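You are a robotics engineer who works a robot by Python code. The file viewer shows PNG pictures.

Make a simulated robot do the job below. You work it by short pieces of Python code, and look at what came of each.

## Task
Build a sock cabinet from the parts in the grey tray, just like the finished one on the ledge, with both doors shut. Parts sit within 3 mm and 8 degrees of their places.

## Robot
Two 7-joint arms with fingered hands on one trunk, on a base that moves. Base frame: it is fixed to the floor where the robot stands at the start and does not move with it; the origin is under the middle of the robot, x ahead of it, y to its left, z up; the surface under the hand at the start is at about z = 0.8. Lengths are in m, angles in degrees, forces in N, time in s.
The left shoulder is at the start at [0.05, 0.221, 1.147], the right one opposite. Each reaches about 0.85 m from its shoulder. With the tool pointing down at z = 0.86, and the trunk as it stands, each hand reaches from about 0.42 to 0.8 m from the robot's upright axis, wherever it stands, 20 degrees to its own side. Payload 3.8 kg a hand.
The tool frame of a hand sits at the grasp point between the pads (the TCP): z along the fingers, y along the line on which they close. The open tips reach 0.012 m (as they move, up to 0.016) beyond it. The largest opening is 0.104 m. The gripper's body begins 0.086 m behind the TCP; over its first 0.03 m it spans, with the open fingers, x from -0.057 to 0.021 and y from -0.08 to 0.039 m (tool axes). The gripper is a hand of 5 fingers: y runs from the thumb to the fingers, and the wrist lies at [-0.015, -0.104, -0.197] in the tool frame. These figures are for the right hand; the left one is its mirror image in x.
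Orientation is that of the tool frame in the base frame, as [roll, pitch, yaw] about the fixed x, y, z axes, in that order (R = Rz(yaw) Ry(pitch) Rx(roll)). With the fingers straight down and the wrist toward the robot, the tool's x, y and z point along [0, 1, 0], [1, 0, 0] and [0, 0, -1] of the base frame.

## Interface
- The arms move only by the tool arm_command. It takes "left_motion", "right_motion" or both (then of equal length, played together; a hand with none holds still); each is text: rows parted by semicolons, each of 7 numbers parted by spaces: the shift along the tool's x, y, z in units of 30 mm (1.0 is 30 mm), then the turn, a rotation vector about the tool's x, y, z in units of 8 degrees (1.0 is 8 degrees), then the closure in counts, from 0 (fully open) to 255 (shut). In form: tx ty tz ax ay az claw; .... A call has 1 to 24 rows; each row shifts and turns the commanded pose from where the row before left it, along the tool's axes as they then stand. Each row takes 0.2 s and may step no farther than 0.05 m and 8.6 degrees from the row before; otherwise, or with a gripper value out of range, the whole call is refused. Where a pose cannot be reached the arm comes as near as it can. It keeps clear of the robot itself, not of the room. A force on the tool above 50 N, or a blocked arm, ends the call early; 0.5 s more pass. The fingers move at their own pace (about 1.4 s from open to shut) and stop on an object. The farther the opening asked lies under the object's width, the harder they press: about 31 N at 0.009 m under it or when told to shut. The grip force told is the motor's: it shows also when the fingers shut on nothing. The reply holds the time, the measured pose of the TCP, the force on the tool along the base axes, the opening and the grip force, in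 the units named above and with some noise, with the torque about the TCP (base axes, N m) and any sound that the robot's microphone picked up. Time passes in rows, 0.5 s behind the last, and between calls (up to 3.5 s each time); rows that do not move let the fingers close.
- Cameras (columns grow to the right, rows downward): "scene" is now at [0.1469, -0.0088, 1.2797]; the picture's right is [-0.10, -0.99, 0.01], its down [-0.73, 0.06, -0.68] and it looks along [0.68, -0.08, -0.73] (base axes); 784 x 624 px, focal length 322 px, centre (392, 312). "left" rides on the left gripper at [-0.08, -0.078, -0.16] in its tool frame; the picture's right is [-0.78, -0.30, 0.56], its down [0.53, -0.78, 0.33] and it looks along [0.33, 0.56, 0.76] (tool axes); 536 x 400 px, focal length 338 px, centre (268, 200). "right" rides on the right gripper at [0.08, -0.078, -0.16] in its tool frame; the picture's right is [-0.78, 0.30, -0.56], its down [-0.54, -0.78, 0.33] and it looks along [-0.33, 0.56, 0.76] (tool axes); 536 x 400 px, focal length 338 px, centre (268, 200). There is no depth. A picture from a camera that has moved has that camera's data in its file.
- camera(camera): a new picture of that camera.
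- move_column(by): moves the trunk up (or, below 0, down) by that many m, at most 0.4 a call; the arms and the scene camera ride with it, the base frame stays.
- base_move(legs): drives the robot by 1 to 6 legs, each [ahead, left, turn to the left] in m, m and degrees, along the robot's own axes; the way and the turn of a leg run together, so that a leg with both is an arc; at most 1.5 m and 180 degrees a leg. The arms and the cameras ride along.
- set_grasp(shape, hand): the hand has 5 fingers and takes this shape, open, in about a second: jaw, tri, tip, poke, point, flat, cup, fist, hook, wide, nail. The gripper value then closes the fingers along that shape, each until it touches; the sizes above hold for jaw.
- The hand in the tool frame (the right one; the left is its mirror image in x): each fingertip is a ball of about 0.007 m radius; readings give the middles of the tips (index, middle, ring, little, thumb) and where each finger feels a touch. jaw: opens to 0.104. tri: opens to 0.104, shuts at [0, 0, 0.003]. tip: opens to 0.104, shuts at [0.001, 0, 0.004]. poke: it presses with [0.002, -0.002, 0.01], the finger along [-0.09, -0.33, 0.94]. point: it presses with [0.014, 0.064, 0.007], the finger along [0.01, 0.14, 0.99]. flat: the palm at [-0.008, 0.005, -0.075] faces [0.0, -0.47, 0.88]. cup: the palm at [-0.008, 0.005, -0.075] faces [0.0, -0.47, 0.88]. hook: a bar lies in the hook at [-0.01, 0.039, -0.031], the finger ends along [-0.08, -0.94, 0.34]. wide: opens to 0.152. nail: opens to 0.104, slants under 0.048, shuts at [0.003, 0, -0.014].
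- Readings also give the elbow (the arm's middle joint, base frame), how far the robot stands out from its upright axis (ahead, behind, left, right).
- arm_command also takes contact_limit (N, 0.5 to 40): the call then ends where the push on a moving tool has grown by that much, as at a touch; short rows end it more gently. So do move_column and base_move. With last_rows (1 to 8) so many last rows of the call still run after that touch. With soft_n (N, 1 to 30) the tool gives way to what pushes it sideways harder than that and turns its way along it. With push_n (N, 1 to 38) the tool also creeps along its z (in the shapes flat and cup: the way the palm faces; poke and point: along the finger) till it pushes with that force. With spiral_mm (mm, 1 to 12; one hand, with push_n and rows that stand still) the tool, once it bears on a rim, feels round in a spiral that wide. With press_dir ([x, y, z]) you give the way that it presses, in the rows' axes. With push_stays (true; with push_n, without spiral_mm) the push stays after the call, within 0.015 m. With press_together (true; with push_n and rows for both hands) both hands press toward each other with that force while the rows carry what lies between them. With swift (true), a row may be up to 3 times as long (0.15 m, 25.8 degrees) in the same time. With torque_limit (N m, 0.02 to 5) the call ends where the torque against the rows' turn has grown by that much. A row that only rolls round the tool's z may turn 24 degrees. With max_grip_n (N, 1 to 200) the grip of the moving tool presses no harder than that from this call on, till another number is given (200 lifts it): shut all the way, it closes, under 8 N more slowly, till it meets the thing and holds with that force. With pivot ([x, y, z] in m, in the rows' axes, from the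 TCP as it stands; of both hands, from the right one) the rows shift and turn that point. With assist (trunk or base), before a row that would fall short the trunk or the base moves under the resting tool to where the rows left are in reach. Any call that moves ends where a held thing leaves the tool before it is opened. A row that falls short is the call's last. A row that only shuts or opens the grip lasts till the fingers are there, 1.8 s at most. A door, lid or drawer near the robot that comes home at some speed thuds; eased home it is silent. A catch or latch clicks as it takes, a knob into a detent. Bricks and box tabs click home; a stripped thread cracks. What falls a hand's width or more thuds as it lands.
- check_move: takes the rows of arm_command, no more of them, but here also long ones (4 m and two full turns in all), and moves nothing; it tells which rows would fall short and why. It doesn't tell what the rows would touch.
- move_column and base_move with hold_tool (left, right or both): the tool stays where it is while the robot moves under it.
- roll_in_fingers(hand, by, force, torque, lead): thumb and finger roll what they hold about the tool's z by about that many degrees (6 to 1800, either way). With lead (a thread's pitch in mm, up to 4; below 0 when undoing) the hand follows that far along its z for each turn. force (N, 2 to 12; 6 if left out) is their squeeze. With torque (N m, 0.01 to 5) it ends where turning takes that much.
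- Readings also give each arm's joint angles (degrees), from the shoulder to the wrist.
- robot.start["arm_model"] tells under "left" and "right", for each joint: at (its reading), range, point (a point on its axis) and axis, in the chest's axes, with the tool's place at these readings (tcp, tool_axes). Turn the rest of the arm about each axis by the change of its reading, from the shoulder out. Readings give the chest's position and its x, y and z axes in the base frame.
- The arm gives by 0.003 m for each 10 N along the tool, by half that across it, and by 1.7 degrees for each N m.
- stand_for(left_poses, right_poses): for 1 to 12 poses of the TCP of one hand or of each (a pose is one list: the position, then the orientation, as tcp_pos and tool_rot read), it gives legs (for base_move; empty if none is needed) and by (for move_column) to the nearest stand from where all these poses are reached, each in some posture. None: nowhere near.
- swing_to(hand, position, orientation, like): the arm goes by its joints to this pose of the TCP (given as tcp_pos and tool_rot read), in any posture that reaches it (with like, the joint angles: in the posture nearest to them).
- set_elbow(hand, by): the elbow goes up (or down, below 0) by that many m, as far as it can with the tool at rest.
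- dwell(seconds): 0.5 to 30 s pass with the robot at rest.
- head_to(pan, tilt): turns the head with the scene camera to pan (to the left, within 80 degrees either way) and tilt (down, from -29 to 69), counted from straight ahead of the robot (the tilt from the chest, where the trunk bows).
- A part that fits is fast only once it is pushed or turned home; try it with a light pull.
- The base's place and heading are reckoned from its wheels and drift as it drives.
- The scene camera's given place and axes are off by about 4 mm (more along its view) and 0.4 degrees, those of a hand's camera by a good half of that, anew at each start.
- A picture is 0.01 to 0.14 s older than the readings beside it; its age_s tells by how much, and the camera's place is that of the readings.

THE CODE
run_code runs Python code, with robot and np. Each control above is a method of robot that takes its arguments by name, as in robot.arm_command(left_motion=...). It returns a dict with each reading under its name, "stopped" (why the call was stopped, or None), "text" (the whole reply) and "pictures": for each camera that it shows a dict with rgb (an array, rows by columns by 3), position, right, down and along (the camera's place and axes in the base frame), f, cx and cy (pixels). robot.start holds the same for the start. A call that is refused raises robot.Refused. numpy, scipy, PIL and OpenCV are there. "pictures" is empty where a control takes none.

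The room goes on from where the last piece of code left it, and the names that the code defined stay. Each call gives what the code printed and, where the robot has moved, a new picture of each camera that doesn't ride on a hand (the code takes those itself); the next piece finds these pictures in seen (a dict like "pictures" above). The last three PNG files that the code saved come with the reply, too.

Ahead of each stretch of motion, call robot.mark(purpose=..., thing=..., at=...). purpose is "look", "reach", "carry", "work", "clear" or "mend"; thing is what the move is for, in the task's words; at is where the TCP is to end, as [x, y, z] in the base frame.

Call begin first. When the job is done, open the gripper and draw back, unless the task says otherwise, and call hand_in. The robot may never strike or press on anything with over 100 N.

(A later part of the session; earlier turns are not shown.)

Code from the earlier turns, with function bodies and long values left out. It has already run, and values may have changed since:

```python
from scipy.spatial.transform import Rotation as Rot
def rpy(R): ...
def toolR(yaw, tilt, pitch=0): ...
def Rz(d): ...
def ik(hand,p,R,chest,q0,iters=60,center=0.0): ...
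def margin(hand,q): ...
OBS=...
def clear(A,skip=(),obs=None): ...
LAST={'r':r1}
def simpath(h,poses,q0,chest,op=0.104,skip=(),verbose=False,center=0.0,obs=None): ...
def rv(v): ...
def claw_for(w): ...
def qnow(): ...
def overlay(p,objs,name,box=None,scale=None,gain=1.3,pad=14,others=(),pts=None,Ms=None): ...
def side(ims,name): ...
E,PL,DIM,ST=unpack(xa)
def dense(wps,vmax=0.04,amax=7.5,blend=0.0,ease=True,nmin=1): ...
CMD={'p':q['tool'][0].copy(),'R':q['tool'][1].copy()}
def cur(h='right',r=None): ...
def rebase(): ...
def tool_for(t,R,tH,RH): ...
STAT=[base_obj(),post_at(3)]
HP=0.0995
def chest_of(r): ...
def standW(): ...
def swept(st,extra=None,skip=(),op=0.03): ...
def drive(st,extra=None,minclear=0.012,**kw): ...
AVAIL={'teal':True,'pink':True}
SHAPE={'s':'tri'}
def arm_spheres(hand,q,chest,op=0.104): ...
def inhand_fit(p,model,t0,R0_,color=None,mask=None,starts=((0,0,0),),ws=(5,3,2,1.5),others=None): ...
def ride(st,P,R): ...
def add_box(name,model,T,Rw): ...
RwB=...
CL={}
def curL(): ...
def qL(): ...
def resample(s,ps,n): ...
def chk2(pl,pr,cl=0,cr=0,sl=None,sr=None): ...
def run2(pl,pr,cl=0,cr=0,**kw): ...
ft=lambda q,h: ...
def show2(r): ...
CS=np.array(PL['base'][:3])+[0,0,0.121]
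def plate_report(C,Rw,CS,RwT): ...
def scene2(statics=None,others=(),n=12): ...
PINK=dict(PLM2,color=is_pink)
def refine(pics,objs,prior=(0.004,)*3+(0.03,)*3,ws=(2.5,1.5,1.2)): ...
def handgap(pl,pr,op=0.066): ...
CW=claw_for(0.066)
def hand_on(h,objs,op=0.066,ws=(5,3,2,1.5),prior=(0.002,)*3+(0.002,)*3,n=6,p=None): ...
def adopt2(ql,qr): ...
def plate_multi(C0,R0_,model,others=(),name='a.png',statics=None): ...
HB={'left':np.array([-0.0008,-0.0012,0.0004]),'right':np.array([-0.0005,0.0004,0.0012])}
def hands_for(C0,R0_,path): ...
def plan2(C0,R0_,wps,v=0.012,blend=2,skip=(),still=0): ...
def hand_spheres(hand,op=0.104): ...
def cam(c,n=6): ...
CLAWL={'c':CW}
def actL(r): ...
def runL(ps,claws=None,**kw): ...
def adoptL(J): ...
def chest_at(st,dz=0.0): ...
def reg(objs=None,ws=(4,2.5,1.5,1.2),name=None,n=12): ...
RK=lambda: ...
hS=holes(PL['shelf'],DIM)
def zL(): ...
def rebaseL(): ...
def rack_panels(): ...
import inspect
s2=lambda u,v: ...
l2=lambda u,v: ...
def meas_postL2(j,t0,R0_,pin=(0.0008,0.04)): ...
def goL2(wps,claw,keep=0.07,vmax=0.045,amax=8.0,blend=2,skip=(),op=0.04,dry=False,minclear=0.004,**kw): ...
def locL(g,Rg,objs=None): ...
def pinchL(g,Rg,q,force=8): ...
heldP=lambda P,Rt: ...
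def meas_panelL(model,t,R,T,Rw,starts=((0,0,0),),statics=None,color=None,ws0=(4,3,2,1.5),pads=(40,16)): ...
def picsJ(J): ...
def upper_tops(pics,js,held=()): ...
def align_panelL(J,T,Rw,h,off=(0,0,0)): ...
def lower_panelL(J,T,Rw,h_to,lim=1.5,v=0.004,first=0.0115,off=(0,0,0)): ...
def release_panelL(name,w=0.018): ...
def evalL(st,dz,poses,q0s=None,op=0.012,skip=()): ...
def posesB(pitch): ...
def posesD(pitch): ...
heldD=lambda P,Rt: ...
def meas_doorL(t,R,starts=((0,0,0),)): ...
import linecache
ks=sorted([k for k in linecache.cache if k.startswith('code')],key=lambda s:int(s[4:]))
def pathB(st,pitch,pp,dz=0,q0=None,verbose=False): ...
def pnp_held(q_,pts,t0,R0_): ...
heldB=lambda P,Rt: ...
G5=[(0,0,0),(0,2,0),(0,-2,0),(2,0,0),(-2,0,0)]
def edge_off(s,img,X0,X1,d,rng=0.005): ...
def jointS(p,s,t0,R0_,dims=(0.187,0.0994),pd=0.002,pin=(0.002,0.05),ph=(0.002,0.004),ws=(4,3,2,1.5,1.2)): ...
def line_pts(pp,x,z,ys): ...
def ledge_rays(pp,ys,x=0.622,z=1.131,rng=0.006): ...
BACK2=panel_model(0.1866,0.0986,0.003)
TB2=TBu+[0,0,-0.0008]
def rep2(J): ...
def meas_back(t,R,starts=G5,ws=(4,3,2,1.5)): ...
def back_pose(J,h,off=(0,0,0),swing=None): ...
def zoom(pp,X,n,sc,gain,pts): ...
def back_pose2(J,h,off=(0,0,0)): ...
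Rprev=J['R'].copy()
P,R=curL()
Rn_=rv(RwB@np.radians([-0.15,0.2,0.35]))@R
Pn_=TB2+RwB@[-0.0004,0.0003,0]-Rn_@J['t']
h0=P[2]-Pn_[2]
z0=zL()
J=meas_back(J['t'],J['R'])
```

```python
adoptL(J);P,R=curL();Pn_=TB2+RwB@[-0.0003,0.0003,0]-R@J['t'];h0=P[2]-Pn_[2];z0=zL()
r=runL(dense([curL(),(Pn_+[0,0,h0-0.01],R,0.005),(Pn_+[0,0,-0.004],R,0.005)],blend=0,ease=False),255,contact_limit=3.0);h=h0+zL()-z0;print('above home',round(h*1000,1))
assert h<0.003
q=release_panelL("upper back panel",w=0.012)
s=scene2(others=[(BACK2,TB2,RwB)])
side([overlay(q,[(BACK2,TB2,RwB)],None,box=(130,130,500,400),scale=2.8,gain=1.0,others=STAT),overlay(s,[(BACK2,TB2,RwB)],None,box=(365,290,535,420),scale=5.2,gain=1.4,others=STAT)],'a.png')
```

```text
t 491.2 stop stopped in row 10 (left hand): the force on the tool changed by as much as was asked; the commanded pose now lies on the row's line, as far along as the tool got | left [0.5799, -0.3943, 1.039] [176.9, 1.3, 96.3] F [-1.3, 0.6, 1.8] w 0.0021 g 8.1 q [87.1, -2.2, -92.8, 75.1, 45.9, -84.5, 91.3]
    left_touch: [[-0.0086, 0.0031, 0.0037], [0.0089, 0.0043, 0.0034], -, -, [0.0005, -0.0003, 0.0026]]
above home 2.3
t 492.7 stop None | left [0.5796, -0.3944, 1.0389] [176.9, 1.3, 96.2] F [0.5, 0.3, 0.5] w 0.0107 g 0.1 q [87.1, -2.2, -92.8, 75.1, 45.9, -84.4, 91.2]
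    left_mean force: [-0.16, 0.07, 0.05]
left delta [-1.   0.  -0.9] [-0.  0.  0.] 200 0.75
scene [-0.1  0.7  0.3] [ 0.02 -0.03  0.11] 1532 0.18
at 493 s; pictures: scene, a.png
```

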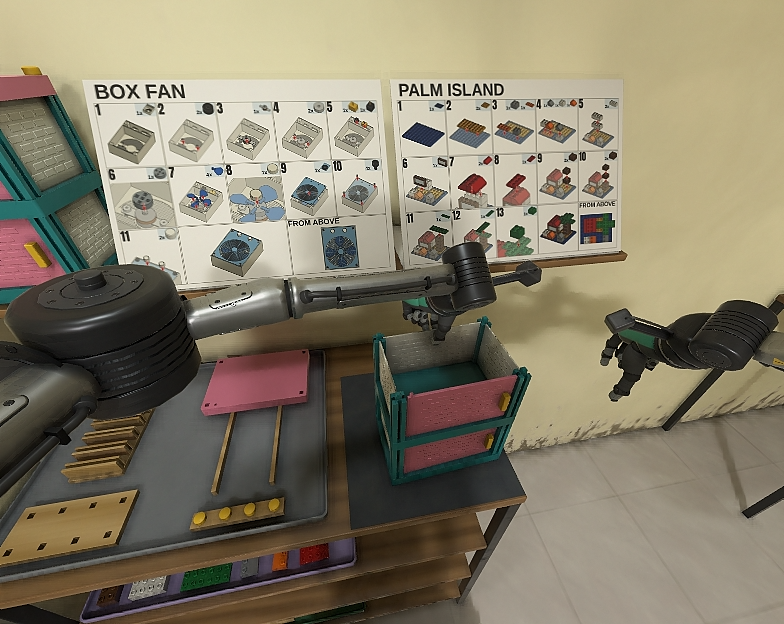

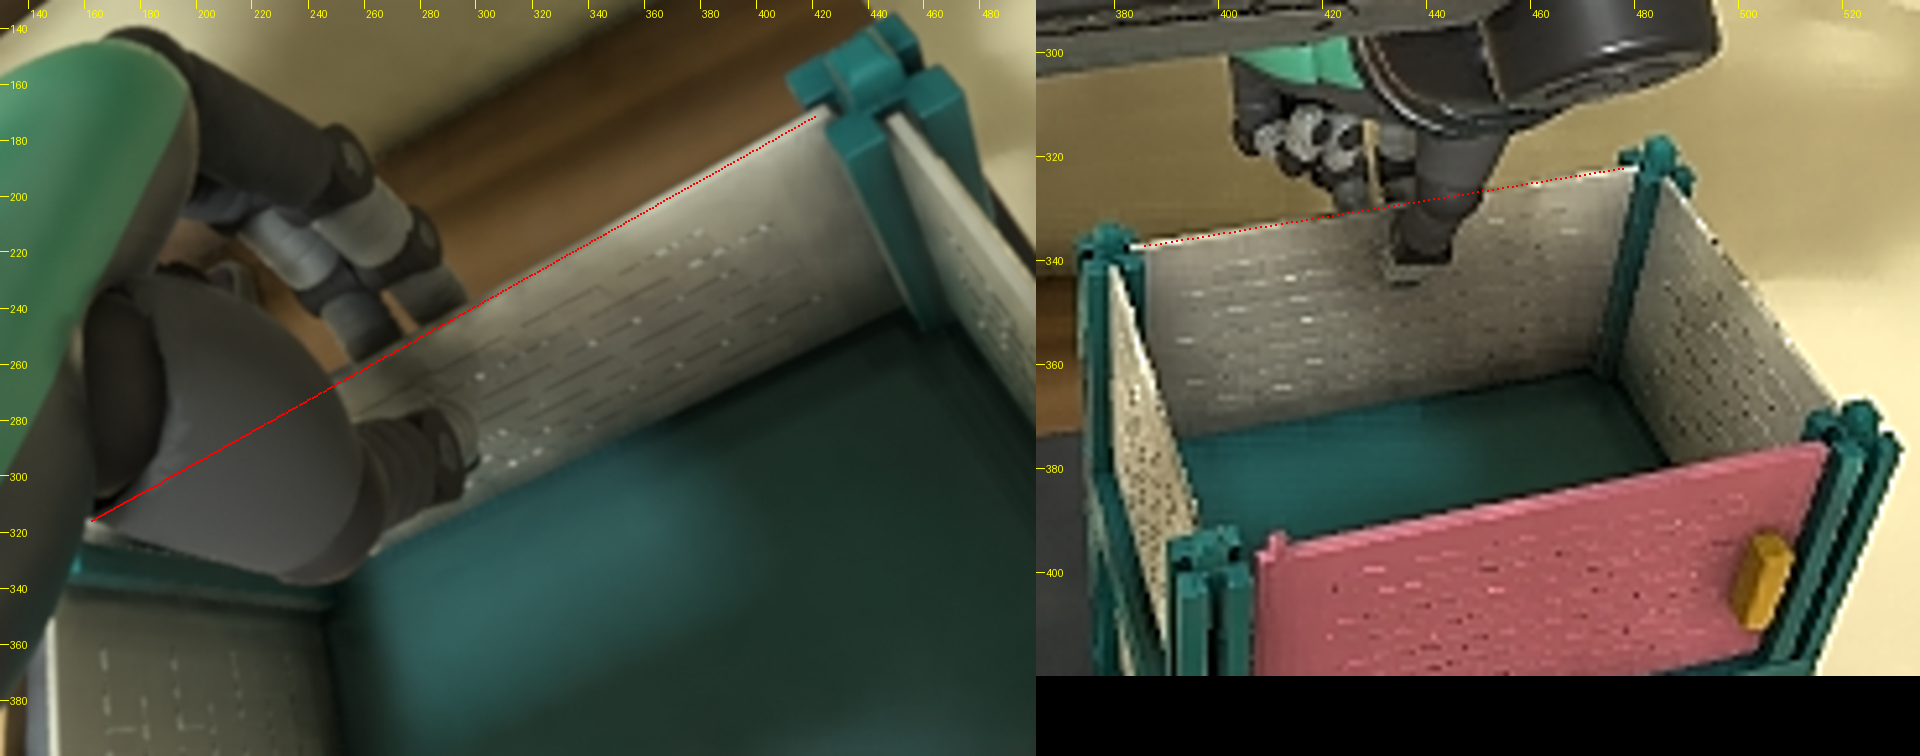

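```python
STAT.append((BACK2,TB2.copy(),RwB.copy()));add_box('back1',BACK2,TB2,RwB)
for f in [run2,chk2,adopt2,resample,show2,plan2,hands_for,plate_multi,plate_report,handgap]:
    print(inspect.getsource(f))
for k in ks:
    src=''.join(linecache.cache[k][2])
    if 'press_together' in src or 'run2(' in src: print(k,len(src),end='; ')
```

```text
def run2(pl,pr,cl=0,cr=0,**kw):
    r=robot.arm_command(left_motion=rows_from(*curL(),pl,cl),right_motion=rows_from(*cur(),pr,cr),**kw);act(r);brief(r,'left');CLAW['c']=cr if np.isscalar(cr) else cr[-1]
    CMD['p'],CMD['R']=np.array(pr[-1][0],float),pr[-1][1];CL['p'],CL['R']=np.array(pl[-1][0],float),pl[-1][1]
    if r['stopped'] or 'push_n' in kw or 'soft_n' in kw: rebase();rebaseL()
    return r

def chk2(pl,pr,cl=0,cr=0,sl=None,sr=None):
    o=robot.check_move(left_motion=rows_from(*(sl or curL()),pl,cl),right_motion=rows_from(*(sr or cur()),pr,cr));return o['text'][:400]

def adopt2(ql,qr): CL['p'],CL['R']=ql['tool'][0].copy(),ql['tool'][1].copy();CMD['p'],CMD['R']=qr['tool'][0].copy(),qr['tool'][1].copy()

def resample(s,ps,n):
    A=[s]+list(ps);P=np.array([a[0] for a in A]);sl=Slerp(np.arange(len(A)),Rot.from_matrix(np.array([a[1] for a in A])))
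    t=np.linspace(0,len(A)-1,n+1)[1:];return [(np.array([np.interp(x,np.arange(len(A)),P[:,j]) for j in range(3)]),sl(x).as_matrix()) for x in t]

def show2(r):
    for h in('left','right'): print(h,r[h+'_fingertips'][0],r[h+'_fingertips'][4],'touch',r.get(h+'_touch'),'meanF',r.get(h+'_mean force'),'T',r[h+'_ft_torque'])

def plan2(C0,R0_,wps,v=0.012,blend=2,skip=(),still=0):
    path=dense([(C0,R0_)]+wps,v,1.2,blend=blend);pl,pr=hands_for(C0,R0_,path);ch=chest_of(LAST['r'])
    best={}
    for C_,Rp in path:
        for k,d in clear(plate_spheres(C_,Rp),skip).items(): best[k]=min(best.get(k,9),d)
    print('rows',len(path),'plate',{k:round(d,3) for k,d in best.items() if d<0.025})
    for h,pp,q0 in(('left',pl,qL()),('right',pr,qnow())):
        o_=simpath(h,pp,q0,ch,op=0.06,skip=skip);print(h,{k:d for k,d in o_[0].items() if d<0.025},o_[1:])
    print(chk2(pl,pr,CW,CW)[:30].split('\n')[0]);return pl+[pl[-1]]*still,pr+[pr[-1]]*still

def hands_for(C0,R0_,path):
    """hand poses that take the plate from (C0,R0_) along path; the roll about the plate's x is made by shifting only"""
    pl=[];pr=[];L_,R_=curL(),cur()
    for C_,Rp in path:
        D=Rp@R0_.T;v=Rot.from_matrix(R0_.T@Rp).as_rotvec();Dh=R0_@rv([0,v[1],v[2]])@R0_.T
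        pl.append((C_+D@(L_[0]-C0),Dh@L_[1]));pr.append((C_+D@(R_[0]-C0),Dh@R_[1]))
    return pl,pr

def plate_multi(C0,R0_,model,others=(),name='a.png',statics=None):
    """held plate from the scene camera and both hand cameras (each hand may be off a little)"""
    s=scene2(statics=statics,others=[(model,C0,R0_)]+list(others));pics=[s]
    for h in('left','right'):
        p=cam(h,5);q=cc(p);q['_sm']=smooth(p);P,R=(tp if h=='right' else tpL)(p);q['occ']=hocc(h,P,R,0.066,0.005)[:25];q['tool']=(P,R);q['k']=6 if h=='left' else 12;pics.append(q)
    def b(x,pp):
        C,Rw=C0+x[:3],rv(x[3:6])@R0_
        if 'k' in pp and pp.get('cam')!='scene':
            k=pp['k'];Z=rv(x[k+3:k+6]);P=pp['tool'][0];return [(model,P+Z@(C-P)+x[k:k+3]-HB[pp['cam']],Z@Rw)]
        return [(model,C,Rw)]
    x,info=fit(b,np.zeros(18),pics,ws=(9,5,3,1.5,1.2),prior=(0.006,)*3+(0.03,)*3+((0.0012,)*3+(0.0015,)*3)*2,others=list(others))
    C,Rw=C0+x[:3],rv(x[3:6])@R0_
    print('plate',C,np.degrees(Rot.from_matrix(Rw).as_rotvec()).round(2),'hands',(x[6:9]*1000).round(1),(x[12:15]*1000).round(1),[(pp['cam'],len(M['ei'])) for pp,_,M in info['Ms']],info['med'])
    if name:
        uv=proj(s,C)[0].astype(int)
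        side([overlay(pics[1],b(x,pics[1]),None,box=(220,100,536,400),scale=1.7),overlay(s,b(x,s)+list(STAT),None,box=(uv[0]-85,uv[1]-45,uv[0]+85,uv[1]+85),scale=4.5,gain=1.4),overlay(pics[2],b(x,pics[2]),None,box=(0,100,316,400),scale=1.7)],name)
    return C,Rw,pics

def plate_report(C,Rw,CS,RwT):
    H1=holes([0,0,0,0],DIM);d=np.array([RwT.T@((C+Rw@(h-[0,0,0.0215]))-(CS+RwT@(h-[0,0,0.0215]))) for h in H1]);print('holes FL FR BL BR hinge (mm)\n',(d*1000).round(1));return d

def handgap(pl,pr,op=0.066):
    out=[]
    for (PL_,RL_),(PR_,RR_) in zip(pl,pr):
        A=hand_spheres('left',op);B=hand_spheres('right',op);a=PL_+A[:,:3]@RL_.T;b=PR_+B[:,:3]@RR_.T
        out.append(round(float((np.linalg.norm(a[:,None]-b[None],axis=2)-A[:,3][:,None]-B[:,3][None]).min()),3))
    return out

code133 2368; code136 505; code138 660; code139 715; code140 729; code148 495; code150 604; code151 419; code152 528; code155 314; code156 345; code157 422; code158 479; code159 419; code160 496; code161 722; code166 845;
at 493 s; pictures: none, as the robot has not moved
```

```python
CP=np.array(PL['pink'][:3]);CR=np.array([CS[0],CS[1],hS[0][2]+HP+0.0215]);CR[:2]=np.mean(hS[:4],0)[:2];print(CP,CR)
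def hands_at(C,yaw,gap=0.0,dy=0.0,depth=0.010):
    Z=Rz(yaw);mid=np.array([0,0,0.003]);o=[]
    for sg in(1,-1):
        R=toolR(yaw+sg*dy,-sg*4);o.append((np.array(C)+Z@[0.001,sg*(0.1098+0.007+gap),-depth]-R@mid,R))
    return o
OBS['tray_rim']=([0.38,-0.19,0.8],[0.81,-0.172,0.822])
SHAPE['left']='tip'
seq=[(CP+[-0.15,0,0.12],0,0.02,0),(CP+[-0.09,0,0.03],0,0.012,0),(CP+[0,0,0.02],0,0.006,0),(CP,0,0,0),(CP+[0,0,0.015],0,0,3),(CP+[-0.16,0,0.03],0,0,3),(CP+[-0.195,-0.02,0.15],1,0,3),(CR+[0.003,0.30,0.035],2,0,3),(CR+[0,0.02,0.03],4,0,3),(CR,4,0,3)]
def sim_roof(st,dz,verbose=False):
    ch=chest_at(st,dz)
    for k,h in enumerate(('left','right')):
        w=[hands_at(*s_)[k] for s_ in seq];ps=dense(w,0.03,8,0,False)
        q0=qL() if h=='left' else qnow();start=(curL() if h=='left' else cur())
        mid=[(np.array([0.5,-0.25 if h=='left' else -0.55,1.13]),w[0][1]),(np.array([0.52,w[0][0][1],1.1]),w[0][1])]
        q0=simpath(h,dense([start]+mid+[w[0]],0.04,8,0,False),q0,ch)[-1]
        o=simpath(h,ps,q0,ch,op=0.066,skip=('plates','runners','table'),verbose=verbose);print(st,dz,h,{k_:v for k_,v in o[0].items() if v<0.035},o[1:])
for st,dz in [(tuple(standW().round(3)),0),(tuple(standW().round(3)),-0.05),(tuple(standW().round(3)),-0.1),((0.07,-0.2,0),0),((0.07,-0.2,0),-0.05),((0.05,-0.2,5),-0.05),((0.05,-0.15,0),-0.05)]: sim_roof(st,dz)
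```

```text
[ 0.7103 -0.0334  0.8433] [ 0.5118 -0.4036  1.0716]
(np.float64(0.056), np.float64(-0.231), np.float64(-3.866)) 0 left {'wallL': 0.023, 'post2_1': 0.009, 'peg2_1': 0.012, 'post0_1': 0.011, 'peg0_1': 0.016, 'sideL1': 0.006, 'door1': 0.026, 'back1': 0.022} ('err', np.float64(0.0), 'margin', 13, array([ 88.,  23., -89., 111.,  49., -92.,  99.]))
(np.float64(0.056), np.float64(-0.231), np.float64(-3.866)) 0 right {'ledge': 0.034, 'post3_1': 0.008, 'peg3_1': 0.012, 'peg2_1': 0.027, 'post1_1': 0.011, 'peg1_1': 0.016, 'post0_1': 0.016, 'peg0_1': 0.014, 'sideR1': 0.004, 'sideL1': 0.015, 'door1': 0.03, 'back1': 0.015, 'tray_rim': 0.0} ('err', np.float64(0.0533), 'margin', 0, array([ 127.,   71., -133.,  119., -110.,   48., -128.]))
(np.float64(0.056), np.float64(-0.231), np.float64(-3.866)) -0.05 left {'wallL': 0.021, 'post2_1': 0.009, 'peg2_1': 0.012, 'post0_1': 0.011, 'peg0_1': 0.016, 'sideL1': 0.006, 'door1': 0.026, 'back1': 0.022} ('err', np.float64(0.0), 'margin', 14, array([ 90.,  23., -83., 111.,  53., -97.,  95.]))
(np.float64(0.056), np.float64(-0.231), np.float64(-3.866)) -0.05 right {'ledge': 0.031, 'post3_1': 0.008, 'peg3_1': 0.012, 'post2_1': 0.016, 'peg2_1': 0.023, 'post1_1': 0.011, 'peg1_1': 0.016, 'post0_1': 0.004, 'peg0_1': -0.003, 'sideR1': 0.004, 'sideL1': 0.002, 'door1': 0.016, 'back1': 0.015, 'tray_rim': 0.013} ('err', np.float64(0.0729), 'margin', 0, array([  99.,   75.,  -92.,  118., -108.,   62., -136.]))
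(np.float64(0.056), np.float64(-0.231), np.float64(-3.866)) -0.1 left {'wallL': 0.021, 'post2_1': 0.009, 'peg2_1': 0.012, 'post0_1': 0.011, 'peg0_1': 0.016, 'sideL1': 0.006, 'door1': 0.026, 'back1': 0.022} ('err', np.float64(0.0), 'margin', 12, array([  93.,   22.,  -78.,  109.,   57., -101.,   92.]))
(np.float64(0.056), np.float64(-0.231), np.float64(-3.866)) -0.1 right {'ledge': 0.03, 'post3_1': 0.008, 'peg3_1': 0.012, 'post2_1': 0.033, 'peg2_1': 0.027, 'post1_1': 0.011, 'peg1_1': 0.016, 'post0_1': -0.001, 'peg0_1': -0.01, 'sideR1': 0.004, 'sideL1': -0.001, 'door1': 0.003, 'back1': 0.015, 'tray_rim': 0.017} ('err', np.float64(0.0026), 'margin', 0, array([  91.,   74.,  -75.,  117., -104.,   72., -139.]))
(0.07, -0.2, 0) 0 left {'wallL': -0.004, 'post2_1': 0.009, 'peg2_1': 0.012, 'post0_1': 0.011, 'peg0_1': 0.016, 'sideL1': 0.006, 'door1': 0.026, 'back1': 0.022} ('err', np.float64(0.0), 'margin', 13, array([ 87.,  13., -89., 105.,  48., -94.,  99.]))
(0.07, -0.2, 0) 0 right {'ledge': 0.029, 'post3_1': 0.008, 'peg3_1': 0.012, 'peg2_1': 0.027, 'post1_1': 0.011, 'peg1_1': 0.016, 'post0_1': 0.03, 'peg0_1': 0.023, 'sideR1': 0.004, 'sideL1': 0.027, 'door1': 0.03, 'back1': 0.015, 'tray_rim': 0.017} ('err', np.float64(0.0), 'margin', 13, array([  98.,   88.,  -99.,  122., -112.,   55., -138.]))
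(0.07, -0.2, 0) -0.05 left {'wallL': -0.006, 'post2_1': 0.009, 'peg2_1': 0.012, 'post0_1': 0.011, 'peg0_1': 0.016, 'sideL1': 0.006, 'door1': 0.026, 'back1': 0.022} ('err', np.float64(0.0), 'margin', 14, array([ 89.,  13., -83., 105.,  52., -98.,  96.]))
(0.07, -0.2, 0) -0.05 right {'ledge': 0.029, 'post3_1': 0.008, 'peg3_1': 0.012, 'post2_1': 0.025, 'peg2_1': 0.027, 'post1_1': 0.011, 'peg1_1': 0.016, 'post0_1': 0.02, 'peg0_1': 0.012, 'sideR1': 0.004, 'sideL1': 0.015, 'door1': 0.025, 'back1': 0.015, 'tray_rim': 0.017} ('err', np.float64(0.0), 'margin', 17, array([ 100.,   88.,  -93.,  122., -106.,   62., -141.]))
(0.05, -0.2, 5) -0.05 left {'wallL': 0.003, 'post2_1': 0.009, 'peg2_1': 0.012, 'post0_1': 0.011, 'peg0_1': 0.016, 'sideL1': 0.006, 'door1': 0.026, 'back1': 0.022} ('err', np.float64(0.0), 'margin', 20, array([ 90.,   7., -84.,  97.,  52., -93.,  91.]))
(0.05, -0.2, 5) -0.05 right {'ledge': 0.029, 'post3_1': 0.008, 'peg3_1': 0.012, 'post2_1': 0.025, 'peg2_1': 0.027, 'post1_1': 0.011, 'peg1_1': 0.016, 'post0_1': 0.018, 'peg0_1': 0.01, 'sideR1': 0.004, 'sideL1': 0.015, 'door1': 0.024, 'back1': 0.015, 'tray_rim': 0.017} ('err', np.float64(0.0), 'margin', 17, array([  98.,   93.,  -91.,  122., -106.,   62., -142.]))
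(0.05, -0.15, 0) -0.05 left {'wallL': -0.037, 'post2_1': 0.009, 'peg2_1': 0.012, 'post0_1': 0.011, 'peg0_1': 0.016, 'sideL1': 0.006, 'door1': 0.026, 'back1': 0.022} ('err', np.float64(0.0), 'margin', 17, array([ 90.,   3., -83.,  92.,  51., -96.,  93.]))
(0.05, -0.15, 0) -0.05 right {'ledge': 0.03, 'post3_1': 0.008, 'peg3_1': 0.012, 'post2_1': 0.032, 'peg2_1': 0.027, 'post1_1': 0.011, 'peg1_1': 0.016, 'post0_1': 0.02, 'peg0_1': 0.012, 'sideR1': 0.004, 'sideL1': 0.019, 'door1': 0.027, 'back1': 0.015, 'tray_rim': 0.017} ('err', np.float64(0.0), 'margin', 20, array([ 100.,   88.,  -93.,  113., -101.,   60., -152.]))
at 493 s; pictures: none, as the robot has not moved
```

```python
def sim_arm(h,ps,q,ch):
    best={};em=0;mm=999;n0=len(hand_spheres(h,0.066))
    for p_,R_ in ps:
        q,e,pts=ik(h,p_,R_,ch,q,iters=20);em=max(em,e);mm=min(mm,margin(h,q).min())
        for k,v in clear(arm_spheres(h,q,ch,0.066)[n0:]).items(): best[k]=min(best.get(k,9),v)
    k=min(best,key=best.get);return round(best[k],3),k,round(float(em),3),round(mm),q
def sim_roof2(st,dz):
    ch=chest_at(st,dz);out=[]
    for k,h in enumerate(('left','right')):
        w=[hands_at(*s_)[k] for s_ in seq];ps=dense(w,0.03,8,0,False)
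        q0=qL() if h=='left' else qnow();start=(curL() if h=='left' else cur())
        mid=[(np.array([0.5,-0.25 if h=='left' else -0.55,1.13]),w[0][1]),(np.array([0.52,w[0][0][1],1.1]),w[0][1])]
        q0=simpath(h,dense([start]+mid+[w[0]],0.04,8,0,False),q0,ch)[-1];out.append(sim_arm(h,ps,q0,ch)[:4])
    return out
rs=[]
for x in(0.04,0.07):
  for y in(-0.23,-0.2,-0.17):
    for yw in(0,8,16):
      for dz in(0,0.04):
        o=sim_roof2((x,y,yw),dz);rs.append((min(o[0][0],o[1][0])-5*max(o[0][2],o[1][2])-0.002*max(0,12-min(o[0][3],o[1][3])),(x,y,yw,dz),o))
for r_ in sorted(rs,key=lambda a:-a[0])[:12]: print(round(r_[0],3),r_[1],r_[2])
```

```text
0.013 (0.07, -0.23, 8, 0) [(0.027, 'wallL', 0.0, 20), (0.019, 'peg0_1', 0.0, 9)]
0.003 (0.07, -0.2, 8, 0.04) [(0.007, 'wallL', 0.0, 20), (0.027, 'peg0_1', 0.0, 10)]
-0.003 (0.07, -0.2, 8, 0) [(0.003, 'wallL', 0.0, 20), (0.017, 'peg0_1', 0.0, 9)]
-0.004 (0.07, -0.2, 0, 0) [(-0.004, 'wallL', 0.0, 13), (0.023, 'peg0_1', 0.0, 13)]
-0.02 (0.07, -0.17, 8, 0.04) [(-0.014, 'wallL', 0.0, 20), (0.027, 'peg0_1', 0.0, 9)]
-0.024 (0.07, -0.17, 8, 0) [(-0.018, 'wallL', 0.0, 20), (0.016, 'peg0_1', 0.0, 9)]
-0.027 (0.07, -0.17, 0, 0) [(-0.027, 'wallL', 0.0, 13), (0.023, 'peg0_1', 0.0, 16)]
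-0.03 (0.07, -0.17, 0, 0.04) [(-0.022, 'wallL', 0.0, 14), (0.029, 'ledge', 0.0, 8)]
-0.034 (0.04, -0.17, 8, 0) [(-0.007, 'wallL', 0.005, 11), (0.021, 'peg0_1', 0.0, 16)]
-0.08 (0.07, -0.23, 0, 0) [(0.021, 'wallL', 0.0, 13), (0.023, 'peg0_1', 0.017, 4)]
-0.19 (0.07, -0.23, 0, 0.04) [(0.023, 'wallL', 0.0, 13), (0.029, 'sideL1', 0.039, 3)]
-0.271 (0.04, -0.23, 0, 0) [(0.027, 'wallL', 0.0, 20), (0.016, 'peg0_1', 0.055, 6)]
at 493 s; pictures: none, as the robot has not moved
```

```python
seq=[(CP+[-0.15,0,0.15],0,0.02,0),(CP+[-0.05,0,0.06],0,0.01,0),(CP+[-0.008,0,0.03],0,0.006,0),(CP,0,0,0),(CP+[0,0,0.012],0,0,3),(CP+[-0.07,0.0,0.06],0,0,3),(CP+[-0.16,0.0,0.15],0,0,3),(CP+[-0.185,-0.04,0.245],1,0,3),(CR+[0.006,0.25,0.035],2,0,3),(CR+[0,0.02,0.03],4,0,3),(CR,4,0,3)]
for st in [(0.07,-0.23,8),(0.065,-0.22,6),(0.06,-0.22,8),(0.07,-0.225,5),(0.055,-0.215,10)]: print(st,sim_roof2(st,0))
st=(0.07,-0.225,5);ch=chest_at(st,0)
for k,h in enumerate(('left','right')):
    w=[hands_at(*s_)[k] for s_ in seq];ps=dense(w,0.05,8,0,False)
    q0=qL() if h=='left' else qnow();start=(curL() if h=='left' else cur())
    mid=[(np.array([0.5,-0.25 if h=='left' else -0.55,1.13]),w[0][1]),(np.array([0.52,w[0][0][1],1.1]),w[0][1])]
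    q0=simpath(h,dense([start]+mid+[w[0]],0.04,8,0,False),q0,ch)[-1]
    if h=='right': o=simpath(h,ps,q0,ch,op=0.066,skip=('plates','runners','table','tray_rim'),verbose=True)
```

```text
(0.07, -0.23, 8) [(0.026, 'ledge', 0.0, 21), (0.011, 'ledge', 0.0, 10)]
(0.065, -0.22, 6) [(0.021, 'wallL', 0.0, 20), (0.012, 'ledge', 0.0, 12)]
(0.06, -0.22, 8) [(0.025, 'wallL', 0.0, 23), (0.012, 'ledge', 0.0, 12)]
(0.07, -0.225, 5) [(0.023, 'wallL', 0.0, 18), (0.012, 'ledge', 0.0, 12)]
(0.055, -0.215, 10) [(0.026, 'wallL', 0.0, 10), (0.012, 'ledge', 0.0, 11)]
[ 0.597 -0.167  0.954] [  83.   22. -101.   92. -137.   69.  -90.] 0.0 [ 0.394 -0.499  1.23 ] {}
[ 0.632 -0.163  0.922] [  80.   17. -101.   80. -137.   62.  -93.] 0.0 [ 0.394 -0.477  1.215] {}
[ 0.668 -0.16   0.891] [  77.   11. -102.   65. -136.   55.  -99.] 0.0 [ 0.392 -0.446  1.198] {'ledge': 0.012, 'poster': 0.031}
[ 0.704 -0.156  0.863] [  73.    2. -101.   44. -131.   47. -108.] 0.0 [ 0.383 -0.4    1.18 ] {'ledge': 0.022, 'poster': 0.038, 'post2_1': 0.032, 'peg2_1': 0.033, 'peg0_1': 0.037, 'sideL1': 0.03}
[ 0.711 -0.15   0.848] [  71.   -5. -101.   33. -130.   45. -110.] 0.0 [ 0.372 -0.368  1.17 ] {'ledge': 0.037, 'post2_1': 0.038, 'post0_1': 0.033, 'peg0_1': 0.028, 'sideL1': 0.029}
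[ 0.672 -0.15   0.875] [  75.    7. -103.   59. -136.   54.  -96.] 0.0 [ 0.389 -0.424  1.19 ] {'ledge': 0.021, 'sideL1': 0.039}
[ 0.634 -0.15   0.904] [  79.   13. -103.   75. -138.   62.  -90.] 0.0 [ 0.394 -0.455  1.206] {}
[ 0.6   -0.15   0.937] [  82.   17. -102.   87. -138.   69.  -86.] 0.0 [ 0.396 -0.475  1.223] {}
[ 0.566 -0.15   0.971] [  85.   19. -101.   97. -136.   75.  -83.] 0.0 [ 0.397 -0.489  1.239] {}
[ 0.546 -0.16   1.01 ] [  88.   23.  -98.  105. -133.   80.  -82.] 0.0 [ 0.396 -0.506  1.257] {}
[ 0.535 -0.178  1.052] [  92.   27.  -95.  111. -129.   83.  -84.] 0.0 [ 0.391 -0.528  1.277] {'ledge': 0.037}
[ 0.527 -0.205  1.085] [  95.   33.  -93.  116. -125.   85.  -87.] 0.0 [ 0.38  -0.557  1.292] {'ledge': 0.032}
[ 0.524 -0.251  1.095] [  96.   43.  -92.  123. -124.   83.  -91.] 0.0 [ 0.357 -0.601  1.295] {'ledge': 0.034, 'peg2_1': 0.039}
[ 0.523 -0.298  1.099] [  97.   53.  -92.  127. -123.   80.  -96.] 0.0 [ 0.326 -0.642  1.294] {'ledge': 0.035, 'post2_1': 0.037, 'peg2_1': 0.027, 'sideL1': 0.037, 'back1': 0.038}
[ 0.522 -0.346  1.098] [  96.   63.  -92.  130. -122.   76. -102.] 0.0 [ 0.287 -0.677  1.291] {'ledge': 0.036, 'peg2_1': 0.04, 'back1': 0.037}
[ 0.522 -0.394  1.097] [  96.   73.  -92.  132. -120.   72. -110.] 0.0 [ 0.245 -0.704  1.287] {'ledge': 0.036, 'back1': 0.036}
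[ 0.521 -0.442  1.096] [  96.   82.  -92.  132. -117.   68. -119.] 0.0 [ 0.203 -0.722  1.283] {'ledge': 0.036, 'back1': 0.035}
[ 0.521 -0.49   1.095] [  96.   90.  -92.  130. -114.   64. -129.] 0.0 [ 0.165 -0.732  1.28 ] {'ledge': 0.037, 'post3_1': 0.034, 'peg3_1': 0.027, 'post1_1': 0.037, 'peg1_1': 0.032, 'sideR1': 0.033, 'back1': 0.034}
[ 0.521 -0.52   1.065] [  94.   94.  -95.  128. -115.   57. -133.] 0.0 [ 0.145 -0.735  1.277] {'post3_1': 0.008, 'peg3_1': 0.012, 'post1_1': 0.011, 'peg1_1': 0.016, 'sideR1': 0.004, 'door1': 0.03, 'back1': 0.015}
at 493 s; pictures: none, as the robot has not moved
```

```python
STI=(0.065,-0.22,6)
SHAPE['left']='tri'
rebase();rebaseL();CL['p']=CL['p']+HB['left'];CMD['p']=CMD['p']+HB['right']
P,R=curL();print(P,cur()[0])
GLt,GRt=hands_at(CP,0)
PLe,RLe=ride(STI,np.array([0.51,0.10,1.01]),GLt[1]);PRe,RRe=ride(STI,np.array([0.52,-0.19,1.11]),GRt[1]);print(PLe,rpy(RLe),PRe,rpy(RRe))
WL=[(P+[0,0,0.014],R,0.008),(P+[0,0,0.027],R@rv(np.radians([-7,0,0])),0.008),(P+[-0.03,0.01,0.05],R@rv(np.radians([-9,0,0])),0.02),(np.array([0.52,-0.30,1.11]),toolR(0,0,8)),(np.array([0.52,-0.18,1.10]),toolR(-5,-2,4)),(PLe,RLe)]
pl=dense([curL()]+WL,0.04,4,blend=1.5)
WR=[(np.array([0.478,-0.675,1.09]),toolR(-22,4)),(np.array([0.485,-0.57,1.12]),toolR(-17,4)),(PRe,RRe)]
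pr=dense([cur()]+WR,0.04,6,blend=1.5);print(len(pl),len(pr))
n=len(pl);pr=[cur()]*2+resample(cur(),pr,n-2)
ch=chest_of(LAST['r'])
print(simpath('left',pl,qL(),ch,op=0.012));print(simpath('right',pr,qnow(),ch,op=0.066));print(handgap(pl,pr));print(chk2(pl,pr,claw_for(0.012),CW)[:60])
```

```text
[ 0.5758 -0.3986  1.0414] [ 0.4674 -0.6944  0.9909]
[0.5494 0.0081 1.01  ] [-180.        4.       80.1344] [ 0.5095 -0.2793  1.11  ] [-180.       -4.       80.1344]
18 14
({'wallL': 0.038, 'ledge': 0.006, 'poster': 0.022, 'post2_1': 0.046, 'peg2_1': 0.042, 'sideL1': 0.044, 'back1': -0.004}, 'err', np.float64(0.0), 'margin', 18, array([ 84.,  78., -95., 118.,  60., -49.,  46.]))
({'ledge': 0.048, 'post2_1': 0.049, 'peg2_1': 0.041, 'peg1_1': 0.048, 'peg0_1': 0.045, 'sideL1': 0.048}, 'err', np.float64(0.0), 'margin', 16, array([  99.,   33.,  -92.,  116., -121.,   85.,  -88.]))
[0.093, 0.095, 0.088, 0.072, 0.06, 0.05, 0.049, 0.057, 0.065, 0.074, 0.083, 0.091, 0.098, 0.107, 0.116, 0.126, 0.138, 0.142]
every row is in reach
left fingertips at the last pose, as n
at 493 s; pictures: scene
```

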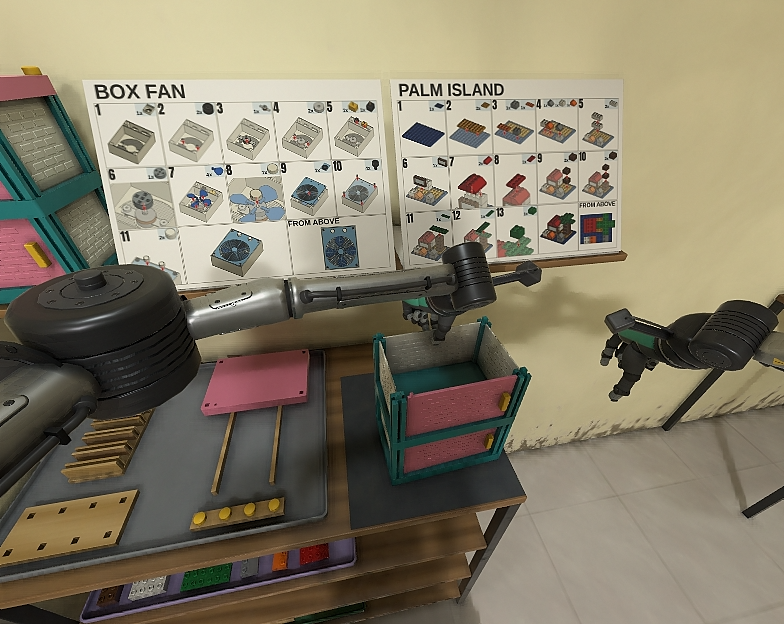

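```python
WL[1]=(P+[0,0,0.030],R@rv(np.radians([-8,0,0])),0.008)
pl=dense([curL()]+WL,0.04,4,blend=1.5);pr0=dense([cur()]+WR,0.04,6,blend=1.5);n=len(pl);pr=[cur()]*4+resample(cur(),pr0,n-4)
print(n,min(handgap(pl,pr)),[np.round((p_-P)*1000)[[0,2]].tolist() for p_,_ in pl[:7]])
robot.mark(purpose="reach",thing="pink roof in the grey tray",at=[float(v) for v in GRt[0]])
r=run2(pl,pr,claw_for(0.012),CW);CLAWL['c']=claw_for(0.012);assert r['stopped'] is None
r=robot.set_grasp(shape='tip',hand='left');actL(r);SHAPE['left']='tip';CLAWL['c']=0
r=drive(STI)
AVAIL['pink']=True;reg(name='a.png')
```

```text
18 0.067 [[-0.0, 3.0], [-0.0, 10.0], [-0.0, 18.0], [-0.0, 25.0], [-7.0, 34.0], [-22.0, 45.0], [-35.0, 54.0]]
t 496.8 stop None | right [0.5135, -0.2755, 1.1074] [179.8, -3.8, 80.3] F [0.3, 0.6, 0.4] w 0.0664 g 0.0 q [98.2, 33.4, -92.4, 116.9, -121.9, 85.4, -87.5]
    right joints allow a turn about the tool's z of: [300.0, -60.0]
t 496.8 stop None | left [0.5501, 0.0121, 1.0062] [179.9, 4.2, 80.7] F [-0.2, 0.1, -0.8] w 0.0107 g 0.0 q [81.1, 78.2, -92.1, 118.6, 58.4, -49.2, 47.5]
t 497.7 stop None | left [0.5503, 0.0123, 1.0066] [179.7, 4.0, 80.8] F [0.4, 0.2, -0.2] w 0.1025 g 0.1 q [81.2, 78.2, -92.0, 118.6, 58.3, -49.3, 47.7]
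swept {'wallL': 0.007, 'ledge': 0.044, 'post2_1': 0.053, 'peg2_1': 0.049, 'sideL1': 0.047}
Traceback (most recent call last):
  File "code270", line 7, in <module>
    r=drive(STI)
  File "code68", line 26, in drive
    sw=swept(st,extra);print('swept',sw);assert min(list(sw.values())+[1])>minclear
                                                ^^^^^^^^^^^^^^^^^^^^^^^^^^^^^^^^^^^
AssertionError
at 498 s; pictures: scene
```

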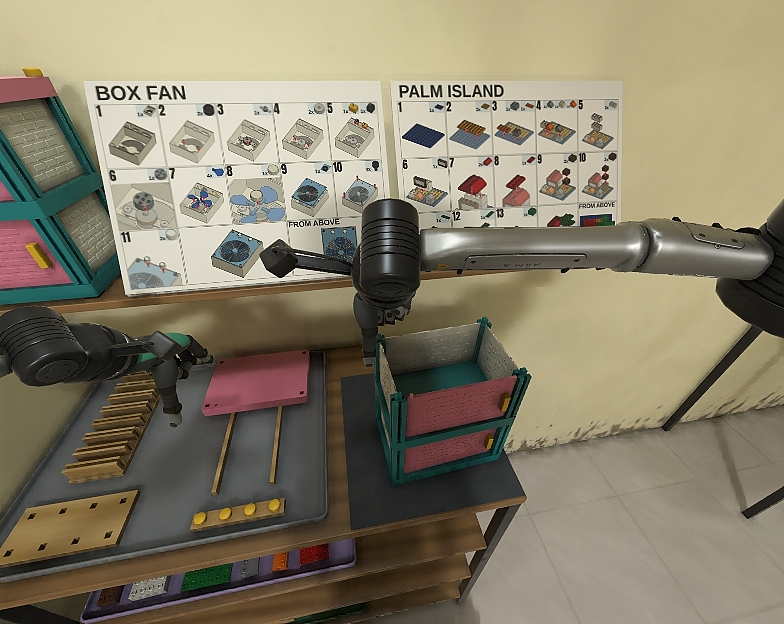

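```python
rebase();rebaseL();print(LAST['r']['left_elbow'],LAST['r']['right_elbow'])
seq=[(CP+[-0.15,0,0.13],0,0.02,0),(CP+[-0.06,0,0.045],0,0.01,0),(CP+[-0.008,0,0.028],0,0.006,0),(CP,0,0,0),(CP+[0,0,0.012],0,0,3),(CP+[-0.07,0.0,0.045],0,0,3),(CP+[-0.16,0.0,0.135],0,0,3),(CP+[-0.185,-0.045,0.245],1,0,3),(CR+[0.006,0.25,0.035],2,0,3),(CR+[0,0.02,0.03],4,0,3),(CR,4,0,3)]
def sim_roof3(st,dz=0):
    ch=chest_at(st,dz);out=[];s0=standW()
    for k,h in enumerate(('left','right')):
        P0,R0_=curL() if h=='left' else cur();Z=Rz(st[2]-s0[2]);start=(np.array([st[0],st[1],dz])+Z@(P0-[s0[0],s0[1],0]),Z@R0_)
        w=[start]+[hands_at(*s_)[k] for s_ in seq];out.append(sim_arm(h,dense(w,0.03,8,0,False),qL() if h=='left' else qnow(),ch)[:4])
    return out
for st in [(0.065,-0.22,6),(0.07,-0.235,7),(0.07,-0.24,8),(0.075,-0.24,6),(0.075,-0.235,4),(0.07,-0.245,10),(0.08,-0.24,4)]: print(st,swept(st),sim_roof3(st))
```

```text
[0.2007, 0.2625, 1.2629] [0.3156, -0.6026, 1.3075]
(0.065, -0.22, 6) {'wallL': 0.007, 'ledge': 0.044, 'post2_1': 0.053, 'peg2_1': 0.049, 'sideL1': 0.047} [(0.013, 'wallL', 0.0, 20), (0.02, 'ledge', 0.0, 12)]
(0.07, -0.235, 7) {'wallL': 0.021, 'ledge': 0.044, 'poster': 0.059, 'post2_1': 0.053, 'peg2_1': 0.049, 'sideL1': 0.047} [(0.026, 'wallL', 0.0, 20), (0.02, 'ledge', 0.0, 10)]
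(0.07, -0.24, 8) {'wallL': 0.026, 'ledge': 0.044, 'poster': 0.06, 'post2_1': 0.053, 'peg2_1': 0.049, 'sideL1': 0.047} [(0.031, 'wallL', 0.0, 21), (0.019, 'sideL1', 0.0, 9)]
(0.075, -0.24, 6) {'wallL': 0.027, 'ledge': 0.04, 'poster': 0.054, 'post2_1': 0.053, 'peg2_1': 0.048, 'sideL1': 0.047} [(0.031, 'wallL', 0.0, 18), (0.02, 'ledge', 0.0, 10)]
(0.075, -0.235, 4) {'wallL': 0.025, 'ledge': 0.039, 'poster': 0.053, 'post2_1': 0.052, 'peg2_1': 0.048, 'sideL1': 0.047} [(0.027, 'wallL', 0.0, 16), (0.02, 'ledge', 0.0, 11)]
(0.07, -0.245, 10) {'wallL': 0.028, 'ledge': 0.044, 'post2_1': 0.053, 'peg2_1': 0.049, 'sideL1': 0.047} [(0.034, 'wallL', 0.0, 21), (0.017, 'sideL1', 0.0, 8)]
(0.08, -0.24, 4) {'wallL': 0.03, 'ledge': 0.034, 'poster': 0.048, 'post2_1': 0.052, 'peg2_1': 0.048, 'sideL1': 0.047} [(0.031, 'wallL', 0.0, 15), (0.019, 'ledge', 0.0, 10)]
at 498 s; pictures: none, as the robot has not moved
```

```python
STI=(0.074,-0.235,6)
r=drive(STI)
reg(name='a.png');print(standW(),curL()[0],cur()[0],LAST['r']['left_elbow'])
s=scene2();o=refine([s],[(PINK,CP,np.eye(3))])
```

```text
swept {'wallL': 0.022, 'ledge': 0.041, 'poster': 0.055, 'post2_1': 0.053, 'peg2_1': 0.048, 'sideL1': 0.047}
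t 499.2 stop None | right [0.5332, -0.202, 1.1087] [179.8, -3.8, 90.4] F [0.1, -0.5, 0.1] w 0.0664 g 0.1 q [98.2, 33.5, -92.4, 117.0, -122.0, 85.3, -87.5]
stand [ 0.077  -0.2346  5.9344] [0.536, 0.328, 0.568, 0.411]
reg shift mm [-0.4 -0.7] deg -0.19 n 1705 med 0.22 ODO [-0.0028 -0.0008 -0.008 ]
[ 0.0765 -0.2353  5.7403] [0.5176 0.0827 1.0071] [ 0.5284 -0.2075  1.1077] [0.1312, 0.2745, 1.263]
scene [-0.6  0.2  0.5] [-0.01 -0.03  0.03] 1689 0.19
[ 0.7101 -0.0329  0.8429] [ 0.25 -0.03  0.28] corners z [np.float64(0.8219), np.float64(0.8209), np.float64(0.8219), np.float64(0.821)]
188 0.02
at 502 s; pictures: scene, a.png
```

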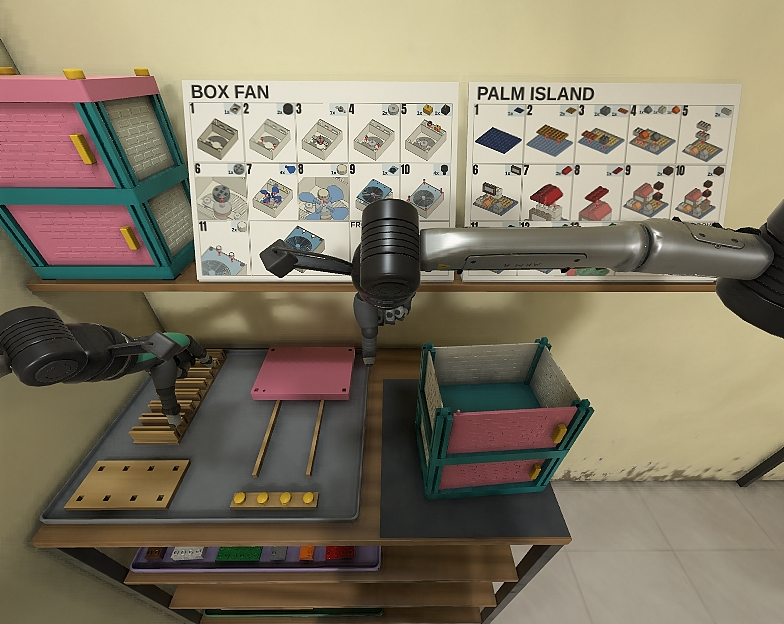

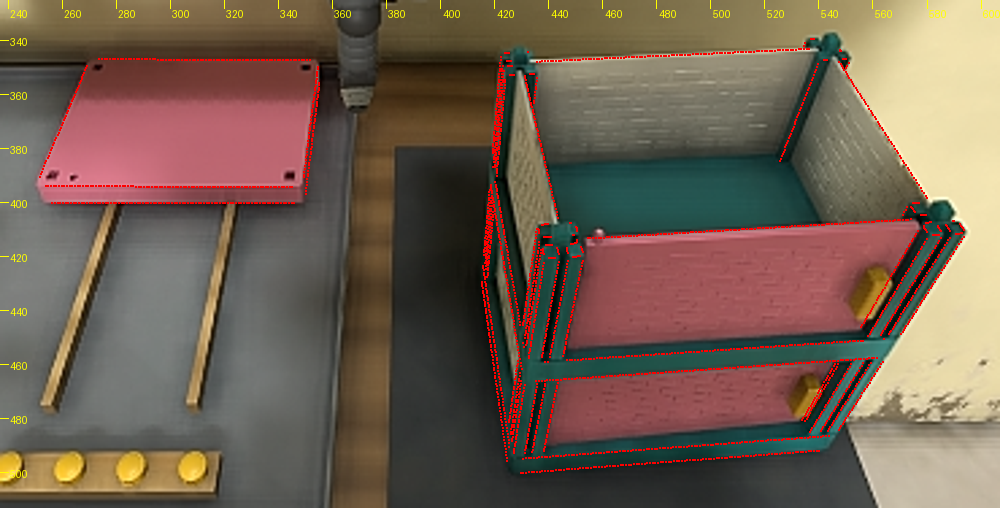

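```python
CP=np.array([0.7102,-0.0332,0.8431]);yP=0.1;RPk=Rz(yP)
CL['p']=CL['p']+HB['left'];CMD['p']=CMD['p']+HB['right']
W=[hands_at(CP+[-0.155,0,0.135],yP,0.02),hands_at(CP+[-0.065,0,0.048],yP,0.012),hands_at(CP+[-0.012,0,0.03],yP,0.008)]
pr=dense([cur(),W[0][1],W[1][1]+(0.035,),W[2][1]+(0.02,)],0.04,6,blend=2);pl=resample(curL(),dense([curL(),W[0][0],W[1][0]+(0.03,),W[2][0]+(0.02,)],0.03,6,blend=2),len(pr));print(len(pr))
GL,GR=hands_at(CP,yP,0.003);ch=chest_of(LAST['r'])
print(simpath('left',pl+[GL],qL(),ch,op=0.066));print(simpath('right',pr+[GR],qnow(),ch,op=0.066));print(min(handgap(pl,pr)));print(chk2(pl+[GL],pr+[GR],CW,CW)[:60])
```

```text
12
({'table': 0.021, 'wallL': 0.025, 'wallB': 0.041, 'ledge': 0.032, 'plates': -0.009, 'runners': 0.041}, 'err', np.float64(0.0), 'margin', 27, array([ 68.,  28., -92.,  40.,  83., -28.,  11.]))
({'table': 0.021, 'wallB': 0.041, 'ledge': 0.018, 'poster': 0.035, 'plates': -0.01, 'runners': 0.047, 'post2_1': 0.026, 'peg2_1': 0.032, 'post0_1': 0.027, 'peg0_1': 0.022, 'sideL1': 0.018, 'door1': 0.033, 'back1': 0.044, 'tray_rim': 0.006}, 'err', np.float64(0.0), 'margin', 19, array([  70.,   -4., -103.,   32., -129.,   42., -111.]))
0.068
every row is in reach
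left fingertips at the last pose, as n
at 504 s; pictures: scene
```

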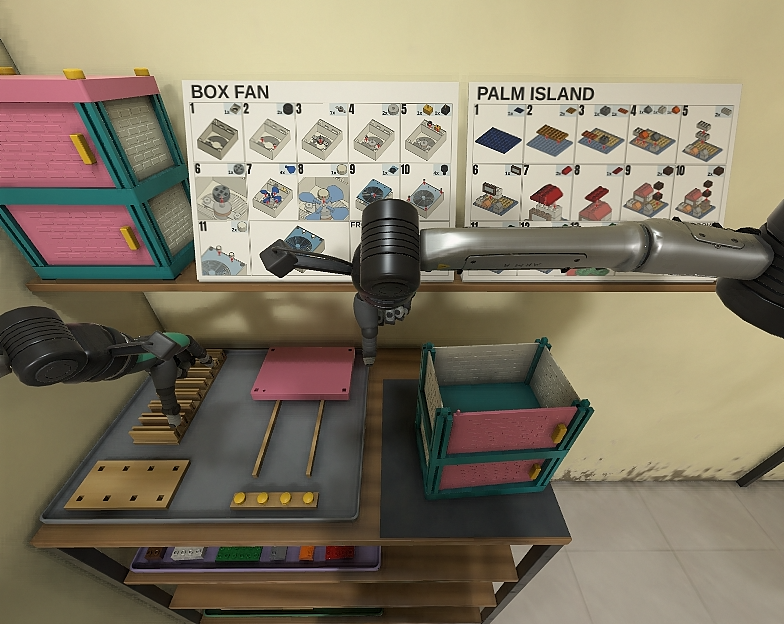

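```python
r=run2(pl,pr,CW,CW);CLAWL['c']=CW;show2(r)
o=[(PINK,CP,RPk)]
ql=hand_on('left',o);qr=hand_on('right',o)
for q_,h in((ql,'left'),(qr,'right')): print((((ft(q_,h)-CP)@RPk)[[0,4]]*1000).round(1))
print({k:round(v,3) for k,v in clear(arm_spheres('right',qnow(),chest_of(LAST['r']),0.066)).items() if v<0.05},LAST['r']['right_elbow'])
side([overlay(ql,o,None,box=(200,60,536,400),scale=2.5,pts=ft(ql,'left')),overlay(qr,o,None,box=(0,60,336,400),scale=2.5,pts=ft(qr,'right'))],'a.png')
```

```text
t 509.2 stop None | right [0.7042, -0.1524, 0.8656] [-179.8, -4.1, 90.5] F [0.8, 0.4, -0.9] w 0.0664 g 0.1 q [74.3, 3.4, -103.5, 48.4, -131.5, 47.6, -104.0]
    right joints allow a turn about the tool's z of: [30.0, -30.0]
t 509.2 stop None | left [0.7012, 0.1, 0.8664] [-179.9, 3.8, 90.6] F [0.5, 0.6, -0.2] w 0.069 g 0.1 q [70.4, 36.0, -92.4, 52.9, 76.2, -31.3, 19.8]
left [-0.0001, 0.0399, 0.0038] [-0.001, -0.0407, 0.0034] touch None meanF None T [0.0, 0.0, -0.03]
right [-0.0001, 0.0403, 0.0041] [0.0004, -0.0412, 0.0028] touch None meanF None T [0.03, -0.02, 0.04]
left delta [ 0.1 -0.5 -1.6] [-0.    0.02  0.03] 300 0.07
right delta [-1.5  0.6 -0.6] [0.   0.03 0.02] 454 0.1
[[ 30.7 126.   18.2]
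 [-49.9 125.   18.8]]
[[  29.2 -124.9   17.7]
 [ -52.3 -124.4   19.1]]
{'ledge': 0.019, 'poster': 0.035, 'plates': 0.012, 'post2_1': 0.031, 'peg2_1': 0.031, 'peg0_1': 0.044, 'sideL1': 0.032, 'back1': 0.045, 'tray_rim': 0.032} [0.4017, -0.4084, 1.1892]
at 509 s; pictures: scene, a.png
```

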